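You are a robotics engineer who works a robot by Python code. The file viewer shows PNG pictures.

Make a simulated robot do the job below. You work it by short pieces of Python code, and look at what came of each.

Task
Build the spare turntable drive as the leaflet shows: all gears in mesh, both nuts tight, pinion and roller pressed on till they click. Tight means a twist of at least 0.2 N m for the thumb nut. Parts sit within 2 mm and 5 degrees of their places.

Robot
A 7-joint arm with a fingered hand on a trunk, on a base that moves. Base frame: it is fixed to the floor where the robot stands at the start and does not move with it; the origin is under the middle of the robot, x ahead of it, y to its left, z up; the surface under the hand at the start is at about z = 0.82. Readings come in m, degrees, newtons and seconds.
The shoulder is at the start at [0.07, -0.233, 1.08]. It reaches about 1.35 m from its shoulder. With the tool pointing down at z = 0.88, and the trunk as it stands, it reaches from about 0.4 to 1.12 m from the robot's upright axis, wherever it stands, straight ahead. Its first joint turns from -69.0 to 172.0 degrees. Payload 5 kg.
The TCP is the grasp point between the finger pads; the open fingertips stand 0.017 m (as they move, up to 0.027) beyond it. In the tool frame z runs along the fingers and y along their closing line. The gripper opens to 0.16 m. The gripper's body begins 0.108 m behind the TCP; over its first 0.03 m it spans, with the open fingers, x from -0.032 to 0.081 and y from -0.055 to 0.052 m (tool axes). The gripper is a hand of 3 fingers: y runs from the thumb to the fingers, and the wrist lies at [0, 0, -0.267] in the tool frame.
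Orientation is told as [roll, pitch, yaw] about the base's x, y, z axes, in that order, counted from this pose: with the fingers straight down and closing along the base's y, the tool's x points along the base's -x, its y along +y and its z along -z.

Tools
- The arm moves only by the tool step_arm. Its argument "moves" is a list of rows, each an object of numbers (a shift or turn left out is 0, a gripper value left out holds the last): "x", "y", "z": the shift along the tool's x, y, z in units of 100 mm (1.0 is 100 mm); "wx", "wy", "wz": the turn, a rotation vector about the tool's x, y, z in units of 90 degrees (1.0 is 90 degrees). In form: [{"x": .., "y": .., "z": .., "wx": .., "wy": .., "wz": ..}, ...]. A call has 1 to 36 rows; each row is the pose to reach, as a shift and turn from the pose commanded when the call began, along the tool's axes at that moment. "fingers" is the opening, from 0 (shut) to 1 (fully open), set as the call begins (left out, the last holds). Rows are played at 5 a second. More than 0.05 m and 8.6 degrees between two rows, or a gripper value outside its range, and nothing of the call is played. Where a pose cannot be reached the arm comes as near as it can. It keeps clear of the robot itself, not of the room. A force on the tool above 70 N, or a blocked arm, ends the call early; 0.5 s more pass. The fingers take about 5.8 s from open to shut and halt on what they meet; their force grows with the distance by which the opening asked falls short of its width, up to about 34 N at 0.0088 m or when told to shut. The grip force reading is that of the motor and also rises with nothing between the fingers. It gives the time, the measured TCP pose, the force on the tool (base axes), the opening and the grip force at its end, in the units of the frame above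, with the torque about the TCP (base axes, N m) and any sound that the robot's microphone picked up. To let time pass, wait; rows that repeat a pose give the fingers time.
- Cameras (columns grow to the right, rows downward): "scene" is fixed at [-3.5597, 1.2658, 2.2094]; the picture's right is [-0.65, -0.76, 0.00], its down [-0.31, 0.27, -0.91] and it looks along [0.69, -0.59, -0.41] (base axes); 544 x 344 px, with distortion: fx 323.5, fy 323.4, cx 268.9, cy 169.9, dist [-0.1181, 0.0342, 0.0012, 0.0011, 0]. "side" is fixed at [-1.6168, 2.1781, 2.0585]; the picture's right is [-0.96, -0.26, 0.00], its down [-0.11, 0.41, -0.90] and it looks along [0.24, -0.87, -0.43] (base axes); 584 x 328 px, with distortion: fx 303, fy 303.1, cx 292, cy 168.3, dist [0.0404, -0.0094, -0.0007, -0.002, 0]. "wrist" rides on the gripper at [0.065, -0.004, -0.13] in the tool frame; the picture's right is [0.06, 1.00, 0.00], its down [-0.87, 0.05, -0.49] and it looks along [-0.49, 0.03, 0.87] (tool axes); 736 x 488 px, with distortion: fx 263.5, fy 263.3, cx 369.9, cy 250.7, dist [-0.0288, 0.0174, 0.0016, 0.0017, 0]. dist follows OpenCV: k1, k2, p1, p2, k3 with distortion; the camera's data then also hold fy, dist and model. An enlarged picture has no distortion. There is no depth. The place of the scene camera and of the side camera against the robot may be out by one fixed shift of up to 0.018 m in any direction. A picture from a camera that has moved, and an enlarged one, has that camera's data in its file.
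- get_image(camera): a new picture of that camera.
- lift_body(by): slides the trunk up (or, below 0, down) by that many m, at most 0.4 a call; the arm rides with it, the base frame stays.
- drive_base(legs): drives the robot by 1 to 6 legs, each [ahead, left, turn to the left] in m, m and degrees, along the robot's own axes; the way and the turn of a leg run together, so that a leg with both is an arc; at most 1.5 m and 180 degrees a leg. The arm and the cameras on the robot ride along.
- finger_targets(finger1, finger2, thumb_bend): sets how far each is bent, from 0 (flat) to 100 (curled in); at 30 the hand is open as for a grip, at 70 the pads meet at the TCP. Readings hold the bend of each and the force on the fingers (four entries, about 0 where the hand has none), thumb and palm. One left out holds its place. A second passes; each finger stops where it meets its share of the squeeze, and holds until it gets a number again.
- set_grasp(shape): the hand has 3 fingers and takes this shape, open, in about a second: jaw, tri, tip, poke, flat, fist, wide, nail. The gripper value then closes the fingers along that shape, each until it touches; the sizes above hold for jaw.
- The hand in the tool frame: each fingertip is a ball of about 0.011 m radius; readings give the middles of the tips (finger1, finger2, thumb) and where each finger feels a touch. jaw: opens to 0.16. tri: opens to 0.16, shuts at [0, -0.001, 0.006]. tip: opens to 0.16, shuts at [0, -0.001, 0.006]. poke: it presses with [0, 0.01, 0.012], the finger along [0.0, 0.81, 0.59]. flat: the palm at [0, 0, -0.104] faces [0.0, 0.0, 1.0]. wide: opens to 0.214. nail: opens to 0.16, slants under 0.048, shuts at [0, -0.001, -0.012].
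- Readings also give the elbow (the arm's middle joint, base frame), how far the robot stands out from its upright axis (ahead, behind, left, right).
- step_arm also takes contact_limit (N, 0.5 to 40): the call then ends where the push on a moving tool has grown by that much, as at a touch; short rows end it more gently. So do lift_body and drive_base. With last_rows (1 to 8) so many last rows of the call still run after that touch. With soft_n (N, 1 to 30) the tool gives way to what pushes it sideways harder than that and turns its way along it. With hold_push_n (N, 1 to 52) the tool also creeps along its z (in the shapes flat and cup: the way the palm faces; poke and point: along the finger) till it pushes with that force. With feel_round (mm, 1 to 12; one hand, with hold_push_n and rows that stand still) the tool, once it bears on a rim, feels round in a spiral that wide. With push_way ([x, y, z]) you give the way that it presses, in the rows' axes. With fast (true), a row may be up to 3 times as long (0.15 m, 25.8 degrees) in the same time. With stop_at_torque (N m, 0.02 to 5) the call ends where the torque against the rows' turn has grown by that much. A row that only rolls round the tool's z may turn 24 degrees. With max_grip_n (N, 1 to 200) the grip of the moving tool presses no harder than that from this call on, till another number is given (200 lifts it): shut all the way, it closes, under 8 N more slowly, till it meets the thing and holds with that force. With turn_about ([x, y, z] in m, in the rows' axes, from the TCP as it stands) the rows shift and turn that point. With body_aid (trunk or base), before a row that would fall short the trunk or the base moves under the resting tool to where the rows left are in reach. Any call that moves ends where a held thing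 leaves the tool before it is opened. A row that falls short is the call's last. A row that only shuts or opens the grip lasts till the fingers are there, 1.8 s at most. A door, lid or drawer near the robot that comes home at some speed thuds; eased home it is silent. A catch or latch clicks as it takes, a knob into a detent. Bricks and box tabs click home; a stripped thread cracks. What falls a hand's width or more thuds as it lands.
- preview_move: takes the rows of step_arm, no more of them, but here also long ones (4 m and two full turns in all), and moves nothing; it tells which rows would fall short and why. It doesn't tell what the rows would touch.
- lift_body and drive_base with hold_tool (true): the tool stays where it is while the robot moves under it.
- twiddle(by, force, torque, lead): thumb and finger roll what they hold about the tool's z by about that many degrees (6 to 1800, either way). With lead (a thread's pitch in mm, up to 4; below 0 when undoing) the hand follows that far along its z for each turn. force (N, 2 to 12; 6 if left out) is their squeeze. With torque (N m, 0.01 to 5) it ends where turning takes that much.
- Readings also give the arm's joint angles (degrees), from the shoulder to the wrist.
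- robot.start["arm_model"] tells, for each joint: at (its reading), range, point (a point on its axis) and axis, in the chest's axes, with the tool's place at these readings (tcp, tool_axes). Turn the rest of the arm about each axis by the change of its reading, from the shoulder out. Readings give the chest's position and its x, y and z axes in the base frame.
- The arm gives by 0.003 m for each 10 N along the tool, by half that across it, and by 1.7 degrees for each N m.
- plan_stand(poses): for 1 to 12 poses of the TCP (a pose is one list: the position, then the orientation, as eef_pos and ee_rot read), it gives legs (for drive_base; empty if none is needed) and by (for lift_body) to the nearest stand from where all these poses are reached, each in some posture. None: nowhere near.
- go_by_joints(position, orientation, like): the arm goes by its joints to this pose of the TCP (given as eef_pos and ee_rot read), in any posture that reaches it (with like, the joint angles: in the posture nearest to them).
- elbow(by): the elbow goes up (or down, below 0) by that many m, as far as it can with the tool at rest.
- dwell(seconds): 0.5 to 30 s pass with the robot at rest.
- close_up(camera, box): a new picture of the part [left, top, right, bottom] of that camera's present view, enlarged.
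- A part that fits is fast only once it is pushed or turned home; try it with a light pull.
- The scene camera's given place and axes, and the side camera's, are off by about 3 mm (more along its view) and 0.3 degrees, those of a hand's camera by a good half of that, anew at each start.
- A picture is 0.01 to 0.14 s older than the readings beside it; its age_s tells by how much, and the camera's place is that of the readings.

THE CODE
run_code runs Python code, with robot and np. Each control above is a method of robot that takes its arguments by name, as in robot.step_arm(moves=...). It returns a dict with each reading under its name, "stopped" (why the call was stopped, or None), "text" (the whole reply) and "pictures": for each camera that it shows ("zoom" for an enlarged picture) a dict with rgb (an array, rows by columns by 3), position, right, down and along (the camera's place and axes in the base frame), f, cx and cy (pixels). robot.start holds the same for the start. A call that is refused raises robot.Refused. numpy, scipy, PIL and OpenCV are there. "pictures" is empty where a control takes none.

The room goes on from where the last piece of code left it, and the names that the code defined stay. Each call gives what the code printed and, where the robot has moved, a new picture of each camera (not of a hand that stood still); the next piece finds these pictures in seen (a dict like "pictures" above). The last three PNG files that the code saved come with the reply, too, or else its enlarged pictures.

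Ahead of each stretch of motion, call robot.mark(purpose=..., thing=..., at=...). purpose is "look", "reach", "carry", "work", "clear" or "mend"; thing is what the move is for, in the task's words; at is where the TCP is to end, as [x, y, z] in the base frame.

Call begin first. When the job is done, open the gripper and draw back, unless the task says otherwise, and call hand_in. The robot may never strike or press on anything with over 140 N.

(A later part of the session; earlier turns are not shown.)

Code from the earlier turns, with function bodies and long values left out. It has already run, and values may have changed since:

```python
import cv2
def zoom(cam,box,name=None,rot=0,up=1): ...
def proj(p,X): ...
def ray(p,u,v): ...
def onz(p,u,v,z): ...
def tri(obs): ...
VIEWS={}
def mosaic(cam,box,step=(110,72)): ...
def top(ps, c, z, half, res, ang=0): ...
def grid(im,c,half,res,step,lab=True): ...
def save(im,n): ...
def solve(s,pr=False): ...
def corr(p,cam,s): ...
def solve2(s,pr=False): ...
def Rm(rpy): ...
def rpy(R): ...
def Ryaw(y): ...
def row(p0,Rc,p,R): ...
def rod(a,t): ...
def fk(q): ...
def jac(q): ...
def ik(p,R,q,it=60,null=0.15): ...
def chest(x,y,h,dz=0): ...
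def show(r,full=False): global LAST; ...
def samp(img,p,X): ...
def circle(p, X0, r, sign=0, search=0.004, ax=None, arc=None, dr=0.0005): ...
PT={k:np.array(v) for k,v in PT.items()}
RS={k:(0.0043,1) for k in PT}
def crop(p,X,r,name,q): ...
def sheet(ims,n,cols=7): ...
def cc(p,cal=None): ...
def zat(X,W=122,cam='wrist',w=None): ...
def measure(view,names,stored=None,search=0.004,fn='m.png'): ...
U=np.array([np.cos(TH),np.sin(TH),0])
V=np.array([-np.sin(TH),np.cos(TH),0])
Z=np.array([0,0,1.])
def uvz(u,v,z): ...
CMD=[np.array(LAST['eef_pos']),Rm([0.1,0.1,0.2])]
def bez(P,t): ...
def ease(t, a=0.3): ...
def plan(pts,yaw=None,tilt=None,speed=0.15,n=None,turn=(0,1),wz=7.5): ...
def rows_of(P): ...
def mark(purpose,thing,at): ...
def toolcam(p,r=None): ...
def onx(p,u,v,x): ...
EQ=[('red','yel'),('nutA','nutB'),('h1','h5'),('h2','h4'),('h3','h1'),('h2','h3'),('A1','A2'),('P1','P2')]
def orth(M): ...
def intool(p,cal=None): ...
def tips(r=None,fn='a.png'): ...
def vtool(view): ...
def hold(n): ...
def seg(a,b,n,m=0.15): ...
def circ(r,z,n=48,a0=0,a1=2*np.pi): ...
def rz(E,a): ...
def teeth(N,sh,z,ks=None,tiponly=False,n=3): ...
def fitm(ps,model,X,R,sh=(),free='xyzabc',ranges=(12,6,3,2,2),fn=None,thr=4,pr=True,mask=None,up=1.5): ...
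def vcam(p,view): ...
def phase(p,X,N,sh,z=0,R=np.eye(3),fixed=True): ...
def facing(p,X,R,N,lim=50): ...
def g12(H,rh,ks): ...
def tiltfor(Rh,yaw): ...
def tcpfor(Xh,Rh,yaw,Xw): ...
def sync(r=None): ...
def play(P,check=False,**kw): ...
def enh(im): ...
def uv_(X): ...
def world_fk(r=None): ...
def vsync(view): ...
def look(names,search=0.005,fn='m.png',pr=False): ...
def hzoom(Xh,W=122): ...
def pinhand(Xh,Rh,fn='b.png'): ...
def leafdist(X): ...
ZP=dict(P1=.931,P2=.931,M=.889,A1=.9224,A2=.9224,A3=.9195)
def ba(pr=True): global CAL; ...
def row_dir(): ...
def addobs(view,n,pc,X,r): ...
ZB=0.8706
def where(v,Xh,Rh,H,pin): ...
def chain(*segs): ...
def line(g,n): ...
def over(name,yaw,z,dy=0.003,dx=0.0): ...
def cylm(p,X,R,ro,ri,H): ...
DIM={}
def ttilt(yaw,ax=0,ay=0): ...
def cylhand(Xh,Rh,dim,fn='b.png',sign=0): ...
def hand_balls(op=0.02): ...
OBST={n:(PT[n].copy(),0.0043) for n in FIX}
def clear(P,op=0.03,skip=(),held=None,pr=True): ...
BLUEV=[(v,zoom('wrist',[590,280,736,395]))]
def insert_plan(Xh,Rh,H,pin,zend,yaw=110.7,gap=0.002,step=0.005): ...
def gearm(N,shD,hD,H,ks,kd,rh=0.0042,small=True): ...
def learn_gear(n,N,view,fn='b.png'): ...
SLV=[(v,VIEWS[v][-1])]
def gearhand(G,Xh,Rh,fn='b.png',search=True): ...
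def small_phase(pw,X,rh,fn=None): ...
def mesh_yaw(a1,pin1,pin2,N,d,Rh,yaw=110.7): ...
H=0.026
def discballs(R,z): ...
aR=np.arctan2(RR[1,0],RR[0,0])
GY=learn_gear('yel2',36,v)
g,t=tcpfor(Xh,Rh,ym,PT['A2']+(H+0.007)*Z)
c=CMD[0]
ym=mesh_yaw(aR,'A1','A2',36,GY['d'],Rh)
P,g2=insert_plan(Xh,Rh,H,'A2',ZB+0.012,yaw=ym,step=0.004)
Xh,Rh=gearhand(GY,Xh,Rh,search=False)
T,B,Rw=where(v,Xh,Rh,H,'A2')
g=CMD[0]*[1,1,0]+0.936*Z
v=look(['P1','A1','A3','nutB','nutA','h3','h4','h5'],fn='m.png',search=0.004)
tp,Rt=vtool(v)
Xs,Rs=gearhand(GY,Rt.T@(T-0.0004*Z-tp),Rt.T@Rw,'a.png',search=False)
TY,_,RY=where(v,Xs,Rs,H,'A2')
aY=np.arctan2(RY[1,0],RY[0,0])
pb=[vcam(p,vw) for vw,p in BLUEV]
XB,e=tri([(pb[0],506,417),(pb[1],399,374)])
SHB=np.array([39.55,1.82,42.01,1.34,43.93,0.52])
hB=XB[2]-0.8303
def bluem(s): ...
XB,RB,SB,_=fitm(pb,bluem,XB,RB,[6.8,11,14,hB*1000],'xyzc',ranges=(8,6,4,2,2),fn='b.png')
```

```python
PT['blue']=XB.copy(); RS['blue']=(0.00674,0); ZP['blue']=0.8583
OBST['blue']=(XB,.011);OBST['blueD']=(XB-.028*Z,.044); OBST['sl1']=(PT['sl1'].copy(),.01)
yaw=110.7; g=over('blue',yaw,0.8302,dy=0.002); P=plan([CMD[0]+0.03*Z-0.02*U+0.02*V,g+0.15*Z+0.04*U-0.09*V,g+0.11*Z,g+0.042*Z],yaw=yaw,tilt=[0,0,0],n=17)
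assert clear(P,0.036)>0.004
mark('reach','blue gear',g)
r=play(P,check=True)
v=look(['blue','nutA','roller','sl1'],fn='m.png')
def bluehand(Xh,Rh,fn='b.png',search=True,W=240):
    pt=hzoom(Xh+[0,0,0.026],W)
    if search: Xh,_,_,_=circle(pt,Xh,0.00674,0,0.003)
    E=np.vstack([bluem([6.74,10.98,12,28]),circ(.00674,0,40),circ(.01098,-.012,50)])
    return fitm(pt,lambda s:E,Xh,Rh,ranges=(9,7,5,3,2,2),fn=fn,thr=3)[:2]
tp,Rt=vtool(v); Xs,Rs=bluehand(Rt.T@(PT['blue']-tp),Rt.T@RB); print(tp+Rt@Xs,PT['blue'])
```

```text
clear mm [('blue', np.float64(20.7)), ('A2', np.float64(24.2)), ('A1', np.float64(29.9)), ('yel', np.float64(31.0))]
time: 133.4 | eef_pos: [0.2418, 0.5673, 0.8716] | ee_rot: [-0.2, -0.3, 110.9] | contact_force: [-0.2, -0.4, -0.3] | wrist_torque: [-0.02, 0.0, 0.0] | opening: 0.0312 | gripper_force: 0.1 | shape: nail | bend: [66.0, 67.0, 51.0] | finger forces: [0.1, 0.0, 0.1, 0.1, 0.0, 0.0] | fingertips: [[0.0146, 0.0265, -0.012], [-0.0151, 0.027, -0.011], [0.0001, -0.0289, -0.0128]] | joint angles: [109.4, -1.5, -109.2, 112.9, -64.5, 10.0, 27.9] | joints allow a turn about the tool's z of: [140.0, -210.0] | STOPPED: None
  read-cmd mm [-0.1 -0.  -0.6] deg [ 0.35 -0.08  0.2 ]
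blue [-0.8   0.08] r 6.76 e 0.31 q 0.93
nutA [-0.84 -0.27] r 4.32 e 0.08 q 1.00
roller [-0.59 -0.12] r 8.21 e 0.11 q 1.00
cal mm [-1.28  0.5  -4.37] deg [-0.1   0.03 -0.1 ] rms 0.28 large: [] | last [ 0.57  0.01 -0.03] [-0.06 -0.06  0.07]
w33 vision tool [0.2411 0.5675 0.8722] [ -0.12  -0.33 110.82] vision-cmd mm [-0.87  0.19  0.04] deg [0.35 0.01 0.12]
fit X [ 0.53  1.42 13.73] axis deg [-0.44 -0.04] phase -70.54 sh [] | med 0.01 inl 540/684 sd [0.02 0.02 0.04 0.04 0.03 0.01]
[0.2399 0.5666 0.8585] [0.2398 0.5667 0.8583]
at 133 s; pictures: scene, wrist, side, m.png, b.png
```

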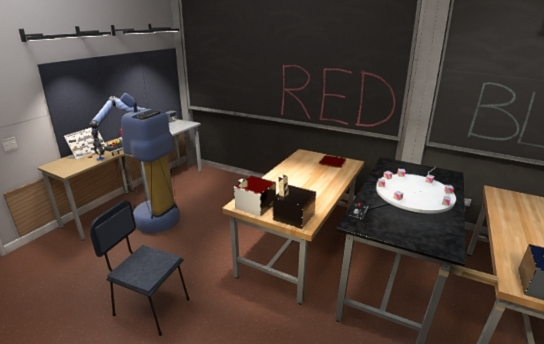

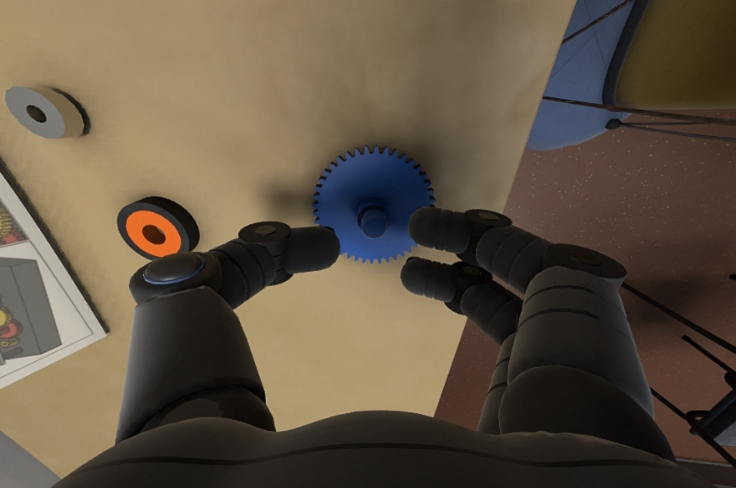

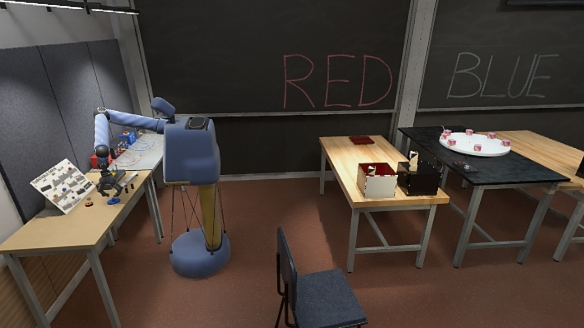

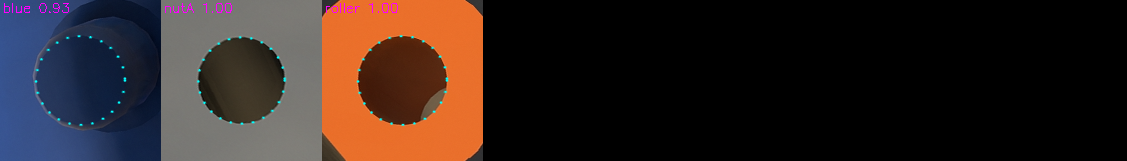

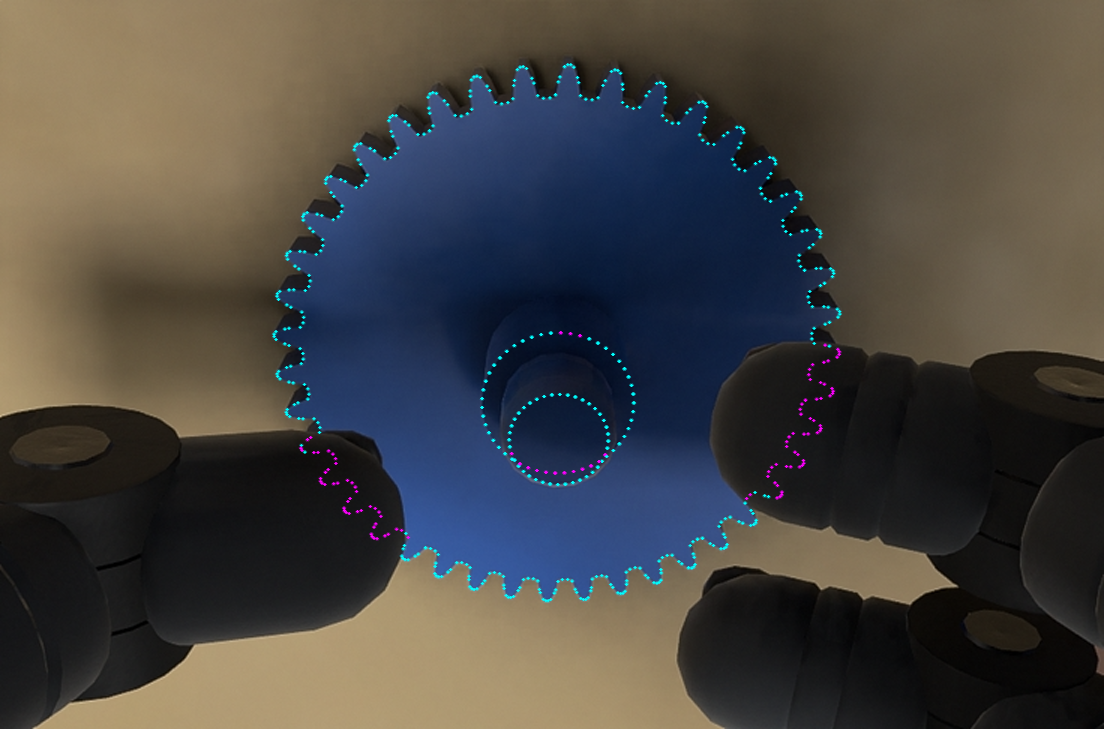

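```python
NUTV=[(v,VIEWS[v][1])]; RB=Rt@Rs
vsync(v)
g=over('blue',yaw,0.8302,dy=0.0022)
mark('reach','blue gear',g)
r=play(plan([g+0.03*Z,g],yaw=yaw,tilt=ttilt(yaw,-1.0),n=6),check=True,fingers=0.028/0.16)
r=play(hold(8),fingers=0,max_grip_n=6,hold_push_n=1.5)
v=look(['nutA','roller'],fn='m.png'); tp,Rt=vtool(v)
Xh,Rh=bluehand(Rt.T@(PT['blue']-tp),Rt.T@RB,search=False,W=260)
save(cv2.resize(NUTV[0][1]['rgb'],None,fx=1.5,fy=1.5),'a.png')
```

```text
vision-cmd mm [-0.87  0.19  0.04] deg [0.35 0.01 0.12]
time: 135.5 | eef_pos: [0.244, 0.5663, 0.8293] | ee_rot: [0.9, 0.1, 110.3] | contact_force: [1.1, -0.5, 0.7] | wrist_torque: [0.01, -0.02, -0.02] | opening: 0.0289 | gripper_force: 0.0 | shape: nail | bend: [68.0, 68.0, 53.0] | finger forces: [0.6, 0.0, 0.1, 0.1, 1.1, 0.0] | fingertips: [[0.0151, 0.0254, -0.0114], [-0.0149, 0.025, -0.0122], [-0.0006, -0.0265, -0.0138]] | touch: [[0.0123, 0.0179, -0.0006], -, [0.0002, -0.0263, -0.0024]] | joint angles: [106.0, -2.2, -111.4, 111.2, -63.7, 7.8, 27.0] | joints allow a turn about the tool's z of: [150.0, -210.0] | STOPPED: None
  read-cmd mm [ 2.1 -1.2 -0.9] deg [-0.06 -0.13 -0.4 ]
time: 138.7 | eef_pos: [0.2442, 0.5658, 0.8295] | ee_rot: [0.9, 0.1, 110.3] | contact_force: [-0.7, 0.5, -0.2] | mean force: [0.08, 0.26, 1.57] | wrist_torque: [0.01, 0.01, 0.0] | opening: 0.0099 | gripper_force: 6.6 | shape: nail | bend: [73.0, 73.0, 58.0] | finger forces: [3.6, 2.0, 0.0, 0.0, 5.8, 0.0] | fingertips: [[0.0148, 0.0144, -0.0126], [-0.0152, 0.0138, -0.0117], [0.0005, -0.018, -0.0139]] | touch: [[0.0091, 0.0085, -0.0059], [-0.0088, 0.0069, -0.0069], [0.0003, -0.01, -0.0114]] | joint angles: [106.0, -2.2, -111.4, 111.2, -63.8, 7.9, 27.0] | joints allow a turn about the tool's z of: [150.0, -210.0] | STOPPED: None
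  resync: planned end [0.2419 0.5675 0.8302]
roller [0.31 2.36] r 8.34 e 0.11 q 1.00
cal mm [-1.28  0.5  -4.37] deg [-0.1   0.03 -0.1 ] rms 0.28 large: [] | last [ 0.53 -0.82 -1.09] [-0.02  0.03 -0.04]
w34 vision tool [0.2414 0.5668 0.8299] [  0.96   0.06 110.29] vision-cmd mm [-2.76  1.01  0.43] deg [ 0.02  0.07 -0.01]
fit X [  0.46   2.42 -29.22] axis deg [0.22 1.18] phase -72.02 sh [] | med 0.24 inl 431/684 sd [0.02 0.02 0.04 0.04 0.03 0.01]
at 139 s; pictures: scene, wrist, side, m.png, b.png, a.png
```

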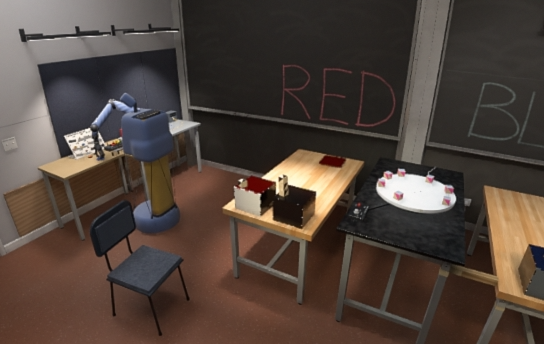

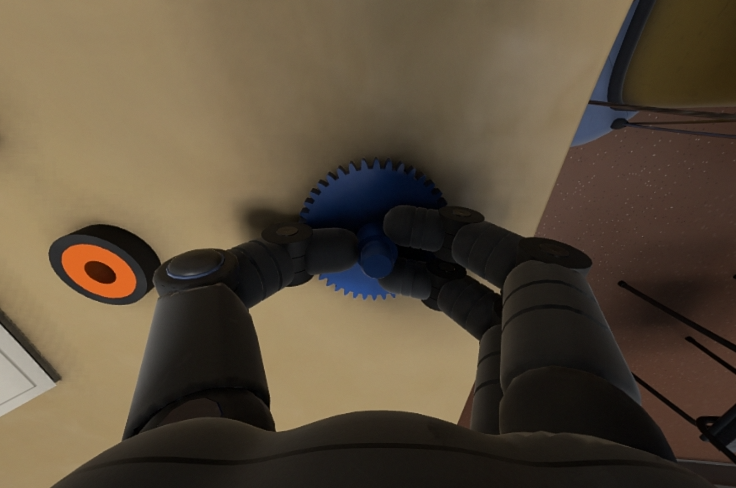

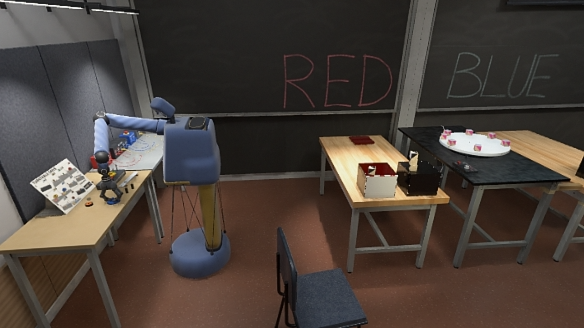

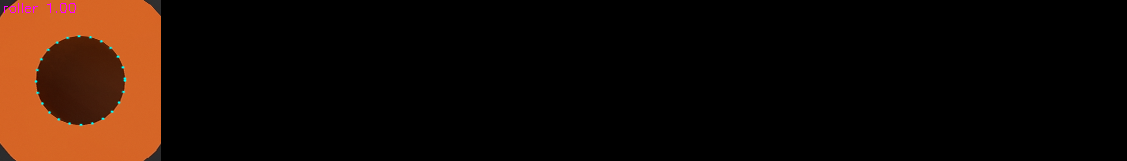

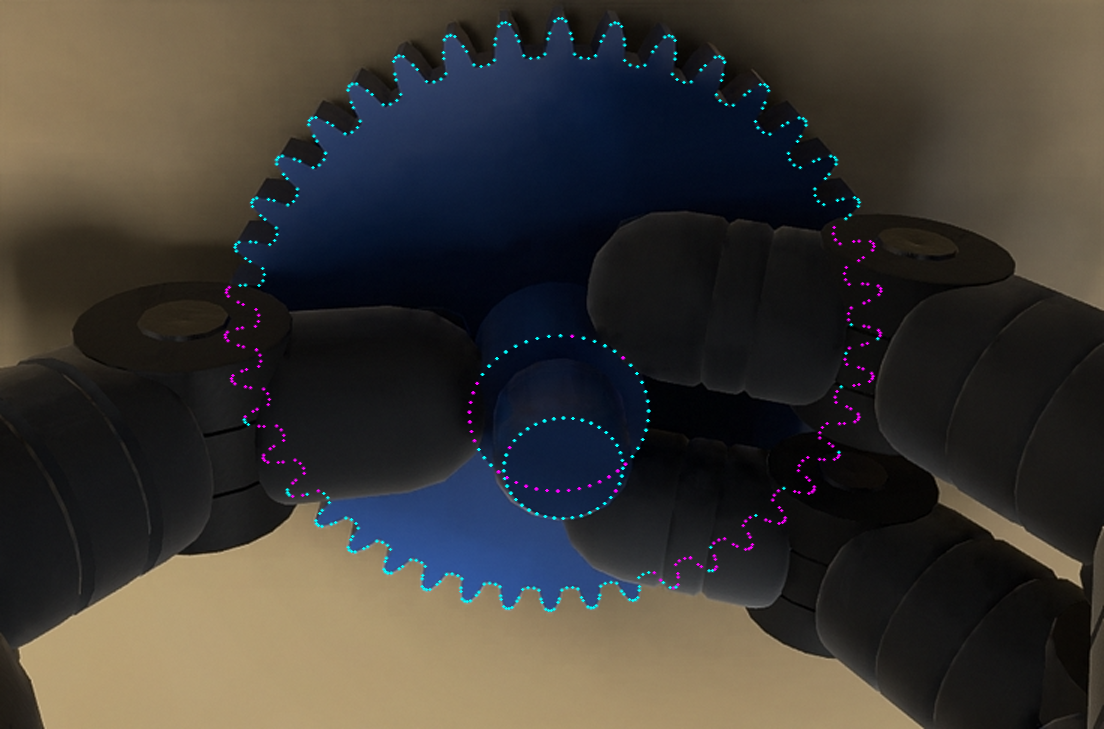

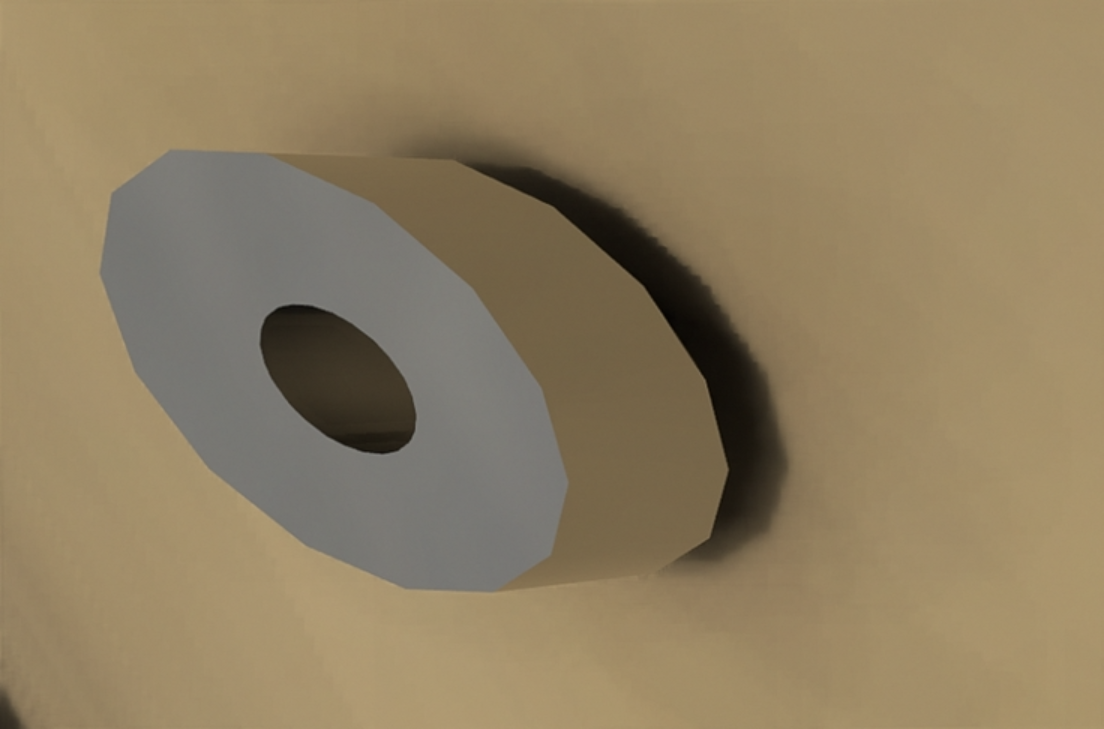

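```python
vsync(v); H=0.038
ym=mesh_yaw(aY,'A2','A3',42,0,Rh); print(ym)
del OBST['blue'],OBST['blueD']
g,t=tcpfor(Xh,Rh,ym,PT['A3']+(H+0.007)*Z); c=CMD[0]
P=plan([c+0.10*Z,c+0.15*Z-0.06*V,g+0.045*Z-0.05*U+0.05*V,g+0.035*Z,g],yaw=ym,tilt=t,n=25,turn=(0.15,0.9))
assert clear(P,0.010,held=discballs(.044,.003))>0.005
mark('carry','blue gear',g)
r=play(P,check=True)
v=look(['P2','A1','A2','h4','h5','h1'],fn='m.png',search=0.004)
Xh,Rh=bluehand(Xh,Rh,search=False,W=260); where(v,Xh,Rh,H,'A3'); print(mesh_yaw(aY,'A2','A3',42,0,Rh))
```

```text
vision-cmd mm [-2.76  1.01  0.43] deg [ 0.02  0.07 -0.01]
108.81471336919408
clear mm [('A2', np.float64(8.9)), ('P2', np.float64(16.1)), ('yel', np.float64(18.0)), ('A3', np.float64(18.7))]
time: 144.1 | eef_pos: [0.5348, 0.2403, 0.936] | ee_rot: [1.1, 0.3, 109.2] | contact_force: [-0.1, 0.2, -1.0] | wrist_torque: [-0.02, -0.01, 0.0] | opening: 0.0099 | gripper_force: 6.2 | shape: nail | bend: [73.0, 73.0, 58.0] | finger forces: [3.3, 2.0, 0.0, 0.0, 5.0, 0.0] | fingertips: [[0.0148, 0.0144, -0.0126], [-0.0152, 0.0138, -0.0117], [0.0005, -0.018, -0.0139]] | touch: [[0.0097, 0.0082, -0.0065], [-0.0092, 0.0066, -0.0068], [0.0002, -0.0095, -0.0124]] | joint angles: [118.6, 40.5, -120.2, 119.3, -71.0, 14.2, -8.6] | joints allow a turn about the tool's z of: [180.0, -160.0] | STOPPED: None
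  read-cmd mm [3.3 2.5 1. ] deg [-0.05 -0.1   0.38]
P2 [-1.  0.] r 2.99 e 0.14 q 1.00
A1 [-1.08  0.05] r 2.79 e 0.20 q 0.93
A2 [-0.76  0.07] r 3.03 e 0.46 q 0.50
h4 [-1.29 -0.04] r 4.71 e 0.10 q 1.00
h5 [-1.21 -0.11] r 4.72 e 0.12 q 1.00
h1 [-1.24 -0.  ] r 4.68 e 0.16 q 0.62
cal mm [-1.28  0.5  -4.37] deg [-0.1   0.03 -0.1 ] rms 0.28 large: [] | last [ 1.   -0.02 -0.04] [ 0.04 -0.06 -0.02]
w35 vision tool [0.5346 0.2404 0.9355] [  1.21   0.38 109.04] vision-cmd mm [3.12 2.67 0.51] deg [-0.16 -0.02  0.22]
fit X [  0.68   2.67 -29.03] axis deg [0.72 1.67] phase -71.9 sh [] | med 0.25 inl 435/684 sd [0.02 0.02 0.04 0.04 0.03 0.02]
bottom-pin top (u,v,z) mm [3.95 1.47 7.33] lean deg [-0.46 -0.33] bottom over base 56.02
108.92831025782809
at 144 s; pictures: scene, wrist, side, m.png, b.png
```

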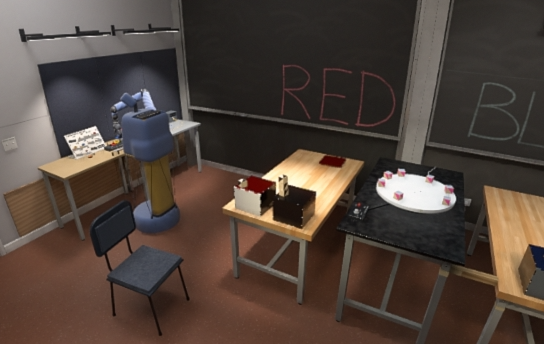

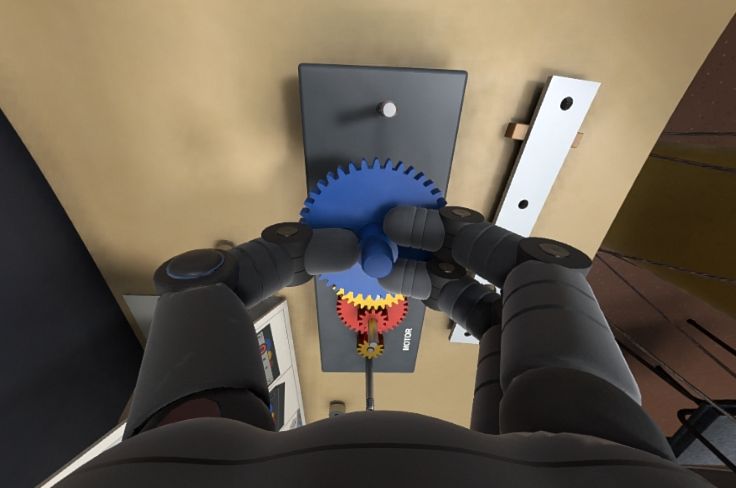

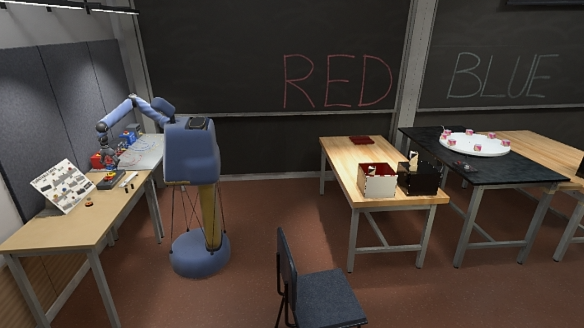

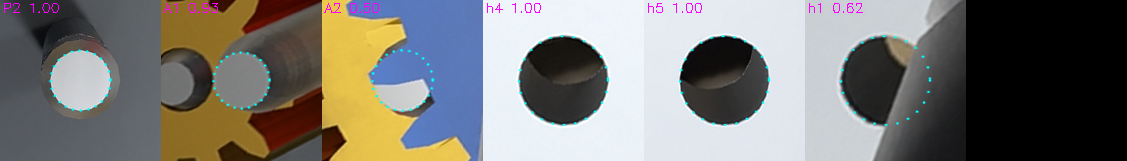

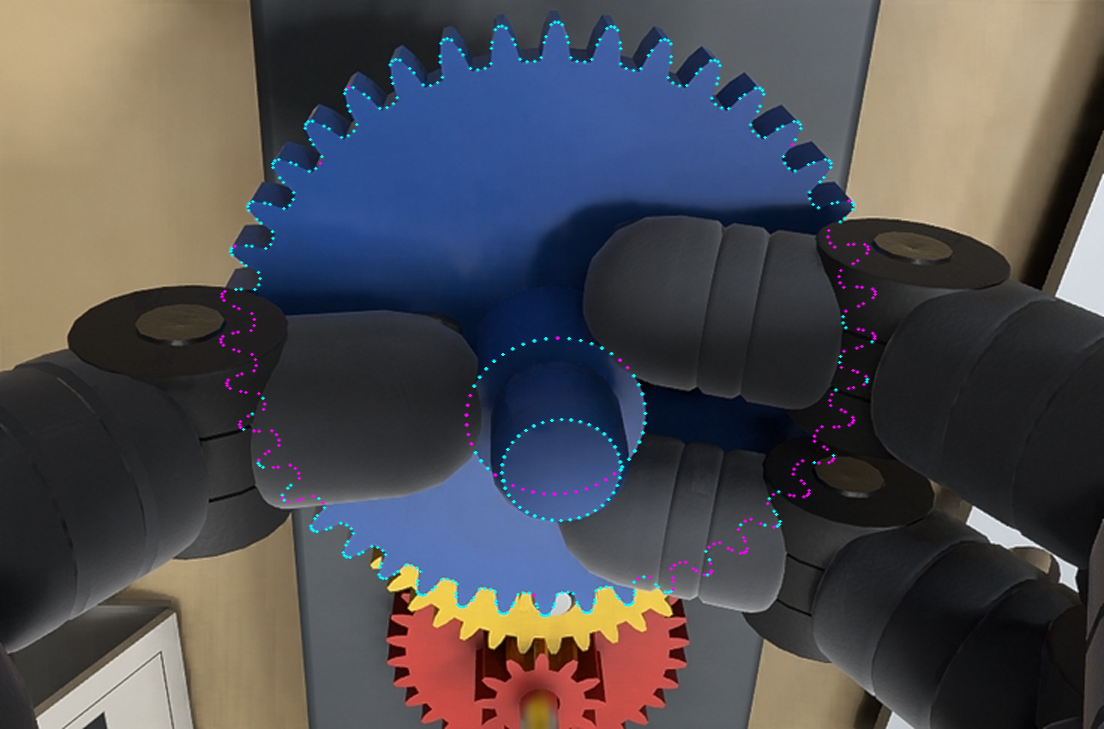

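```python
def insert_plan(Xh,Rh,H,pin,zend,yaw=110.7,gap=0.002,step=0.005):
    g1,t=tcpfor(Xh,Rh,yaw,PT[pin]+(H+gap)*Z); g2=g1-(PT[pin][2]+gap-zend)*Z
    n=max(1,int(np.ceil((g1[2]-0.008-g2[2]-0.003)/step)))
    return chain(lambda:plan([g1*[1,1,0]+(g1[2]*.3+CMD[0][2]*.7)*Z,g1],yaw=yaw,tilt=t,n=4),lambda:line(g1-0.008*Z,4),lambda:line(g2+0.003*Z,n),lambda:line(g2,2)),g2
vsync(v); ym=mesh_yaw(aY,'A2','A3',42,0,Rh)
P,g2=insert_plan(Xh,Rh,H,'A3',ZB+0.0238,yaw=ym,step=0.004)
mark('carry','blue gear',g2)
r=play(P,check=True,contact_limit=3.5)
v=look(['P2','A1','A2','h4','h5'],fn='m.png',search=0.004)
Xh,Rh=bluehand(Xh,Rh,search=False,W=260); T,B,Rw=where(v,Xh,Rh,H,'A3')
```

```text
vision-cmd mm [3.12 2.67 0.51] deg [-0.16 -0.02  0.22]
time: 147.2 | eef_pos: [0.531, 0.2364, 0.9024] | ee_rot: [1.7, 0.5, 109.2] | contact_force: [-0.1, 2.8, -0.7] | wrist_torque: [-0.02, -0.01, 0.01] | opening: 0.0098 | gripper_force: 5.3 | shape: nail | bend: [73.0, 73.0, 58.0] | finger forces: [2.9, 2.6, 0.0, 0.1, 6.1, 0.0] | fingertips: [[0.0156, 0.0136, -0.0118], [-0.0152, 0.0138, -0.0117], [0.0005, -0.018, -0.0139]] | touch: [[0.0092, 0.008, -0.007], [-0.0086, 0.0067, -0.0061], [-0.0005, -0.0097, -0.0115]] | joint angles: [116.4, 40.3, -121.6, 119.4, -69.4, 11.9, -8.5] | joints allow a turn about the tool's z of: [180.0, -160.0] | STOPPED: None
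  read-cmd mm [-0.5 -1.3 -0.9] deg [0.19 0.1  0.26]
P2 [-1.67  0.24] r 2.97 e 0.20 q 1.00
A1 [-1.25 -0.45] r 2.79 e 0.23 q 0.86
A2 [-1.35 -0.25] r 2.79 e 0.21 q 0.92
h4 [-1.43  0.33] r 4.69 e 0.11 q 1.00
h5 [-1.56  0.49] r 4.70 e 0.11 q 1.00
cal mm [-1.28  0.5  -4.37] deg [-0.1   0.03 -0.1 ] rms 0.28 large: [] | last [ 1.62 -0.24  0.53] [ 0.02 -0.05  0.05]
w36 vision tool [0.5312 0.2371 0.9036] [  1.72   0.56 109.06] vision-cmd mm [-0.23 -0.63  0.27] deg [0.13 0.11 0.12]
fit X [  0.53   2.62 -29.01] axis deg [0.74 1.83] phase -72.06 sh [] | med 0.24 inl 448/684 sd [0.02 0.02 0.04 0.03 0.03 0.01]
bottom-pin top (u,v,z) mm [ -0.23  -0.36 -24.63] lean deg [-0.11 -0.18] bottom over base 24.05
at 147 s; pictures: scene, wrist, side, m.png, b.png
```

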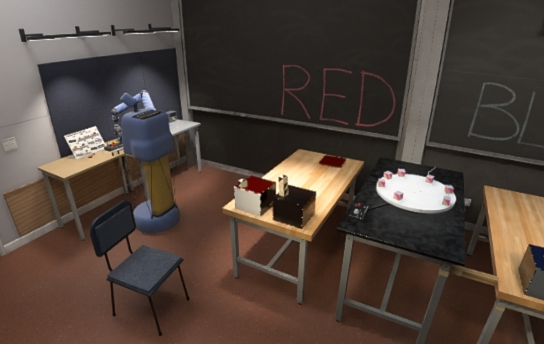

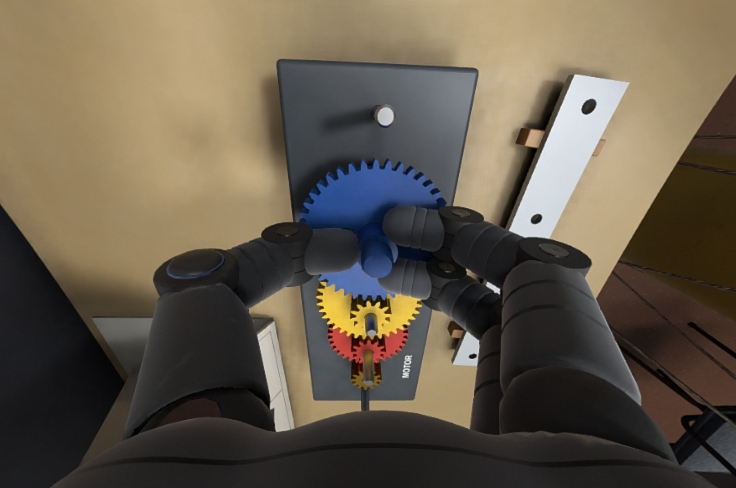

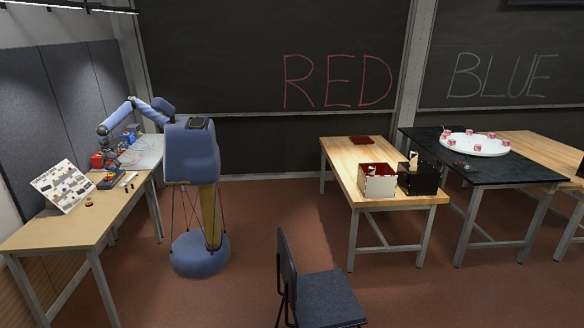

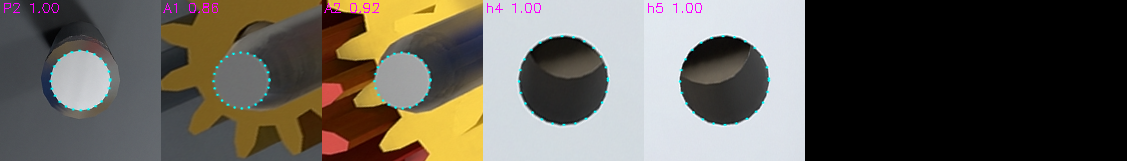

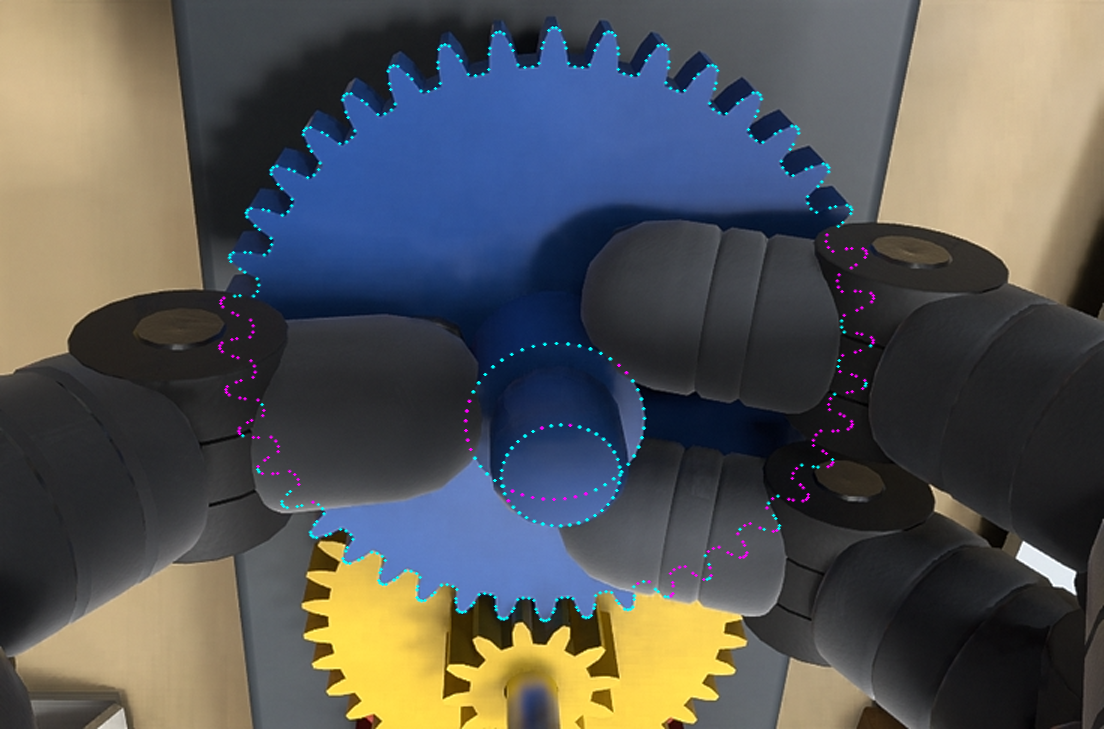

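```python
vsync(v)
g=CMD[0]*[1,1,0]+0.945*Z
mark('clear','blue gear',g)
r=play(chain(lambda:hold(3),lambda:plan([g],tilt=[0,0,0],n=5)),check=True,fingers=0.032/0.16)
v=look(['P2','A1','A2','h4','h5'],fn='m.png',search=0.004); tp,Rt=vtool(v)
Xs,Rs=bluehand(Rt.T@(T-tp),Rt.T@Rw,'a.png',search=False); TB,_,RBw=where(v,Xs,Rs,H,'A3')
OBST['blue']=(TB,.011); OBST['blueD']=(TB-.028*Z,.044)
pw=vcam(SLV[0][1],SLV[0][0]); n='sl1'
_,_,s,_=fitm(pw,lambda s:cylm(pw,PT[n],np.eye(3),*(s/1000)),PT[n],np.eye(3),[10,4.4,42],'xy'); DIM['sl']=s/1000
PT['sl2']=PT['sl1']+[0.004,-0.070,0]; RS['sl2']=RS['sl1']=(0.0044,1); EQ.append(('sl1','sl2')); OBST['sl2']=(PT['sl2'].copy(),.01)
vsync(v)
yaw=120; g=over('sl2',yaw,0.8428,dy=0.0023); P=plan([CMD[0]+0.025*Z-0.03*U+0.01*V,g+0.14*Z+0.04*U-0.04*V,g+0.09*Z,g+0.035*Z],yaw=yaw,tilt=[0,0,0],n=15)
assert clear(P,0.036)>0.004
mark('reach','black sleeve',g)
r=play(P,check=True)
v=look(['sl2','sl1','h1','h2','h3','nutA','roller'],fn='b.png',search=0.007)
```

```text
vision-cmd mm [-0.23 -0.63  0.27] deg [0.13 0.11 0.12]
time: 150.2 | eef_pos: [0.5303, 0.2358, 0.9434] | ee_rot: [0.1, 0.0, 109.2] | contact_force: [1.1, -1.2, -0.6] | wrist_torque: [0.01, -0.01, 0.01] | opening: 0.0318 | gripper_force: 0.1 | shape: nail | bend: [67.0, 67.0, 52.0] | finger forces: [0.0, 0.0, 0.0, 0.0, 0.0, 0.1] | fingertips: [[0.0148, 0.0258, -0.012], [-0.0146, 0.0256, -0.0115], [0.0001, -0.0277, -0.0134]] | joint angles: [119.9, 41.2, -120.4, 120.7, -70.6, 13.8, -7.9] | joints allow a turn about the tool's z of: [180.0, -160.0] | STOPPED: None
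  read-cmd mm [-0.9 -1.3 -1.6] deg [-0.03  0.09  0.14]
P2 [-1.63  0.37] r 3.00 e 0.13 q 1.00
A1 [-2.22  0.87] r 2.80 e 0.16 q 1.00
A2 [-2.03  0.7 ] r 2.80 e 0.15 q 1.00
h4 [-2.44  0.1 ] r 4.72 e 0.10 q 1.00
h5 [-2.13 -0.14] r 4.73 e 0.11 q 1.00
cal mm [-1.28  0.5  -4.37] deg [-0.1   0.03 -0.1 ] rms 0.28 large: [] | last [ 1.65 -0.31 -0.55] [ 0.01 -0.12 -0.12]
w37 vision tool [0.5313 0.2372 0.9442] [  0.12  -0.   109.07] vision-cmd mm [ 0.03  0.07 -0.8 ] deg [-0.04  0.11  0.02]
fit X [ 0.11  1.74 11.75] axis deg [-0.01  0.12] phase -70.94 sh [] | med 0.05 inl 544/684 sd [0.02 0.02 0.04 0.03 0.03 0.01]
bottom-pin top (u,v,z) mm [ -0.24  -0.32 -24.85] lean deg [-0.  0.] bottom over base 23.85
fit X [249.09 420.13 861.79] axis deg [0. 0.] phase 0.0 sh [10.05  4.44 42.23] | med 0.24 inl 138/176 sd [0.01 0.01 0.01 0.01 0.06]
vision-cmd mm [ 0.03  0.07 -0.8 ] deg [-0.04  0.11  0.02]
clear mm [('blue', np.float64(18.7)), ('sl2', np.float64(23.2)), ('A3', np.float64(33.1)), ('blueD', np.float64(40.1))]
time: 153.5 | eef_pos: [0.2566, 0.3515, 0.8758] | ee_rot: [-0.2, 0.4, 120.1] | contact_force: [0.3, 0.3, 0.2] | wrist_torque: [0.01, -0.02, -0.04] | opening: 0.0318 | gripper_force: 0.0 | shape: nail | bend: [67.0, 67.0, 52.0] | finger forces: [0.1, 0.0, 0.1, 0.0, 0.0, 0.1] | fingertips: [[0.0148, 0.0258, -0.012], [-0.0146, 0.0256, -0.0115], [0.0001, -0.0277, -0.0134]] | joint angles: [111.8, 15.9, -111.8, 137.7, -65.0, 3.0, 23.6] | joints allow a turn about the tool's z of: [150.0, -190.0] | STOPPED: None
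  read-cmd mm [ 1.5  0.2 -2. ] deg [-0.25 -0.37  0.1 ]
sl2 [ 0.76 -0.38] r 4.45 e 0.13 q 1.00
sl1 [-1.05  0.76] r 4.45 e 0.16 q 1.00
h1 [-1.03  0.24] r 4.74 e 0.17 q 1.00
h2 [-0.9  -0.02] r 11.84 e 0.26 q 0.63
nutA [-1.28  1.14] r 4.32 e 0.08 q 1.00
roller [-1.54  1.26] r 8.22 e 0.13 q 1.00
cal mm [-1.28  0.5  -4.37] deg [-0.1   0.03 -0.1 ] rms 0.28 large: [] | last [ 1.17  0.19 -0.69] [ 0.01 -0.02 -0.1 ]
w38 vision tool [0.2556 0.3514 0.8777] [ -0.15   0.31 119.91] vision-cmd mm [ 0.52  0.12 -0.06] deg [-0.19 -0.29 -0.09]
at 153 s; pictures: scene, wrist, side, m.png, a.png, b.png
```

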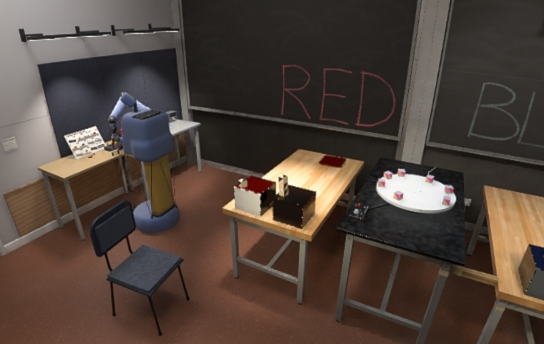

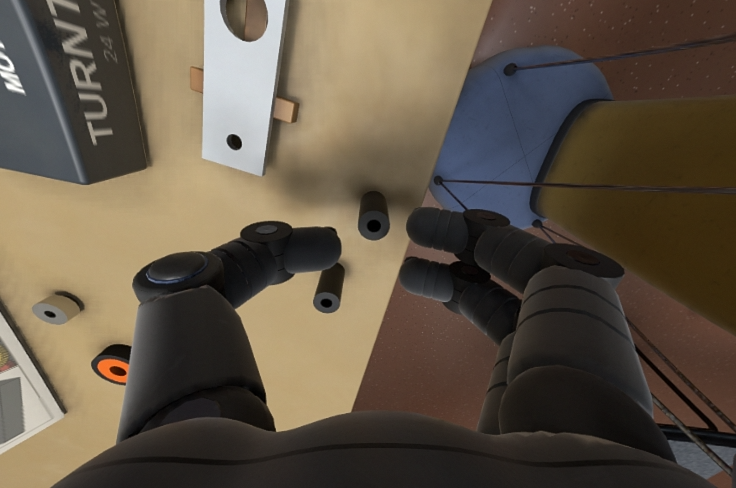

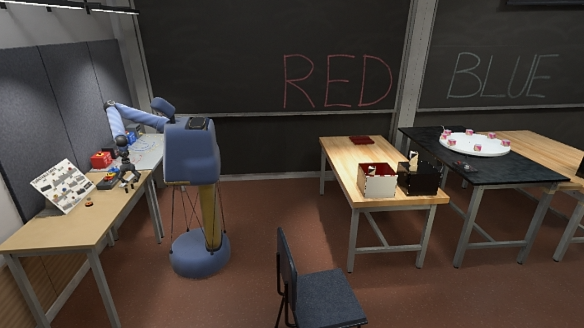

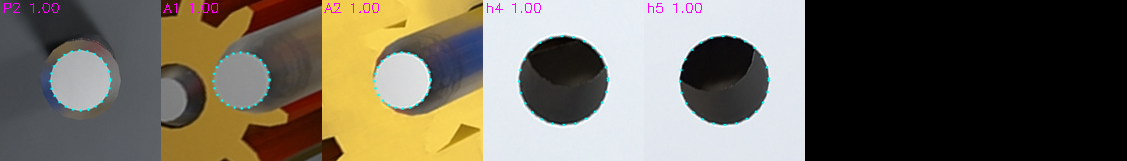

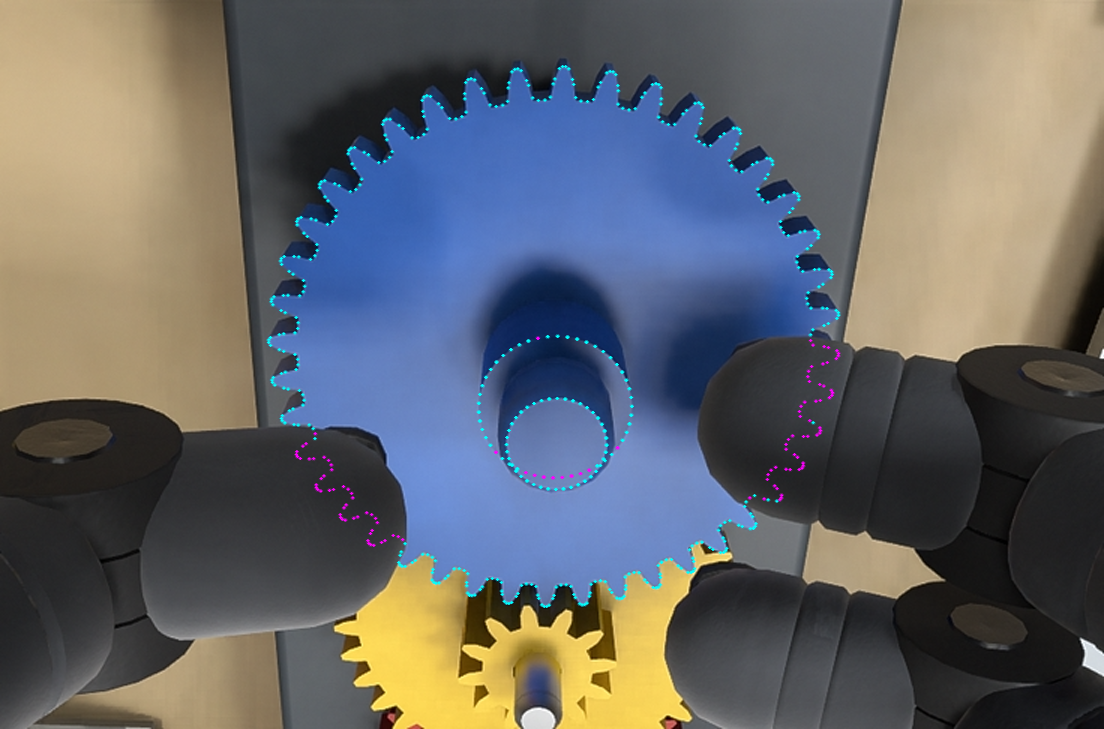

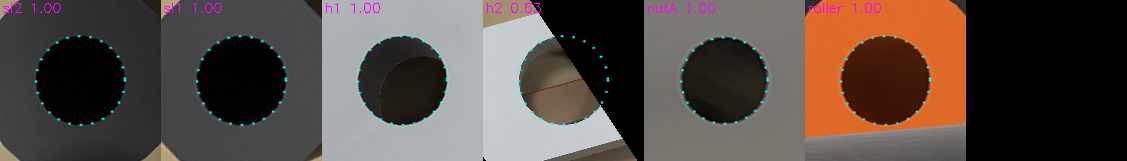

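```python
for n,i in(('sl2',0),('sl1',1)):
    pw=vcam(VIEWS[v][i],v); _,_,s,_=fitm(pw,lambda s:cylm(pw,PT[n],np.eye(3),*(s/1000)),PT[n],np.eye(3),[10,4.4,42],'xy')
BRV=[(v,zoom('wrist',[165,60,345,180]))]
DIM['sl']=np.array([10,4.42,42])/1000; H=0.042
vsync(v)
g=over('sl2',yaw,0.8420,dy=0.0023)
mark('reach','black sleeve',g)
r=play(plan([g+0.025*Z,g],yaw=yaw,tilt=ttilt(yaw,-1.0),n=5),check=True,fingers=0.026/0.16)
r=play(hold(6),fingers=0,max_grip_n=4)
v=look(['h1','sl1','nutA']); tp,Rt=vtool(v)
Xh,Rh=cylhand(Rt.T@(PT['sl2']-tp),Rt.T,DIM['sl'])
```

```text
fit X [255.33 349.51 862.29] axis deg [0. 0.] phase 0.0 sh [10.    4.42 41.92] | med 0.24 inl 173/176 sd [0.01 0.01 0.01 0.01 0.08]
fit X [249.7  420.09 862.29] axis deg [0. 0.] phase 0.0 sh [10.    4.41 42.02] | med 0.23 inl 156/176 sd [0.01 0.01 0.01 0.01 0.05]
vision-cmd mm [ 0.52  0.12 -0.06] deg [-0.19 -0.29 -0.09]
time: 154.9 | eef_pos: [0.2582, 0.3508, 0.8391] | ee_rot: [0.8, -0.3, 120.1] | contact_force: [-1.0, 0.1, 1.0] | wrist_torque: [-0.01, -0.02, 0.0] | opening: 0.0265 | gripper_force: 0.0 | shape: nail | bend: [69.0, 69.0, 54.0] | finger forces: [0.0, 0.0, 0.0, 0.1, 0.0, 0.1] | fingertips: [[0.0151, 0.0227, -0.0123], [-0.0162, 0.0234, -0.0117], [-0.0005, -0.0252, -0.012]] | joint angles: [108.5, 15.9, -114.5, 136.1, -63.8, -0.3, 21.4] | joints allow a turn about the tool's z of: [150.0, -190.0] | STOPPED: None
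  read-cmd mm [ 0.9  0.1 -2.9] deg [ 0.36 -0.02  0.1 ]
time: 157.0 | eef_pos: [0.2581, 0.3508, 0.8391] | ee_rot: [0.8, -0.3, 120.1] | contact_force: [-1.1, 0.5, 0.2] | mean force: [-0.24, -0.05, 0.22] | wrist_torque: [0.02, 0.0, 0.05] | opening: 0.008 | gripper_force: 4.4 | shape: nail | bend: [73.0, 73.0, 58.0] | finger forces: [1.6, 2.0, 0.0, 0.0, 3.1, 0.1] | fingertips: [[0.0154, 0.0142, -0.012], [-0.0146, 0.0147, -0.0115], [-0.0008, -0.0176, -0.0142]] | touch: [[0.0084, 0.0075, -0.0124], [-0.0074, 0.0086, -0.0116], [0.0017, -0.0064, -0.0125]] | joint angles: [108.5, 15.9, -114.4, 136.1, -63.9, -0.3, 21.5] | joints allow a turn about the tool's z of: [150.0, -190.0] | STOPPED: None
  read-cmd mm [ 0.8  0.1 -2.9] deg [ 0.36 -0.02  0.1 ]
h1 [-0.19  0.46] r 4.76 e 0.15 q 1.00
sl1 [-0.86  1.05] r 4.44 e 0.17 q 1.00
cal mm [-1.28  0.5  -4.37] deg [-0.1   0.03 -0.1 ] rms 0.28 large: [] | last [ 0.49 -0.1  -0.79] [-0.01 -0.01  0.01]
w39 vision tool [0.2571 0.3515 0.8403] [  0.81  -0.17 119.92] vision-cmd mm [-0.22  0.81 -1.71] deg [ 0.24 -0.08 -0.08]
fit X [ -0.11   3.56 -22.32] axis deg [-0.46  2.9 ] phase -60.06 sh [] | med 0.25 inl 148/176 sd [0.04 0.01 0.07 0.03 0.04]
at 157 s; pictures: scene, wrist, side, m.png, b.png
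```

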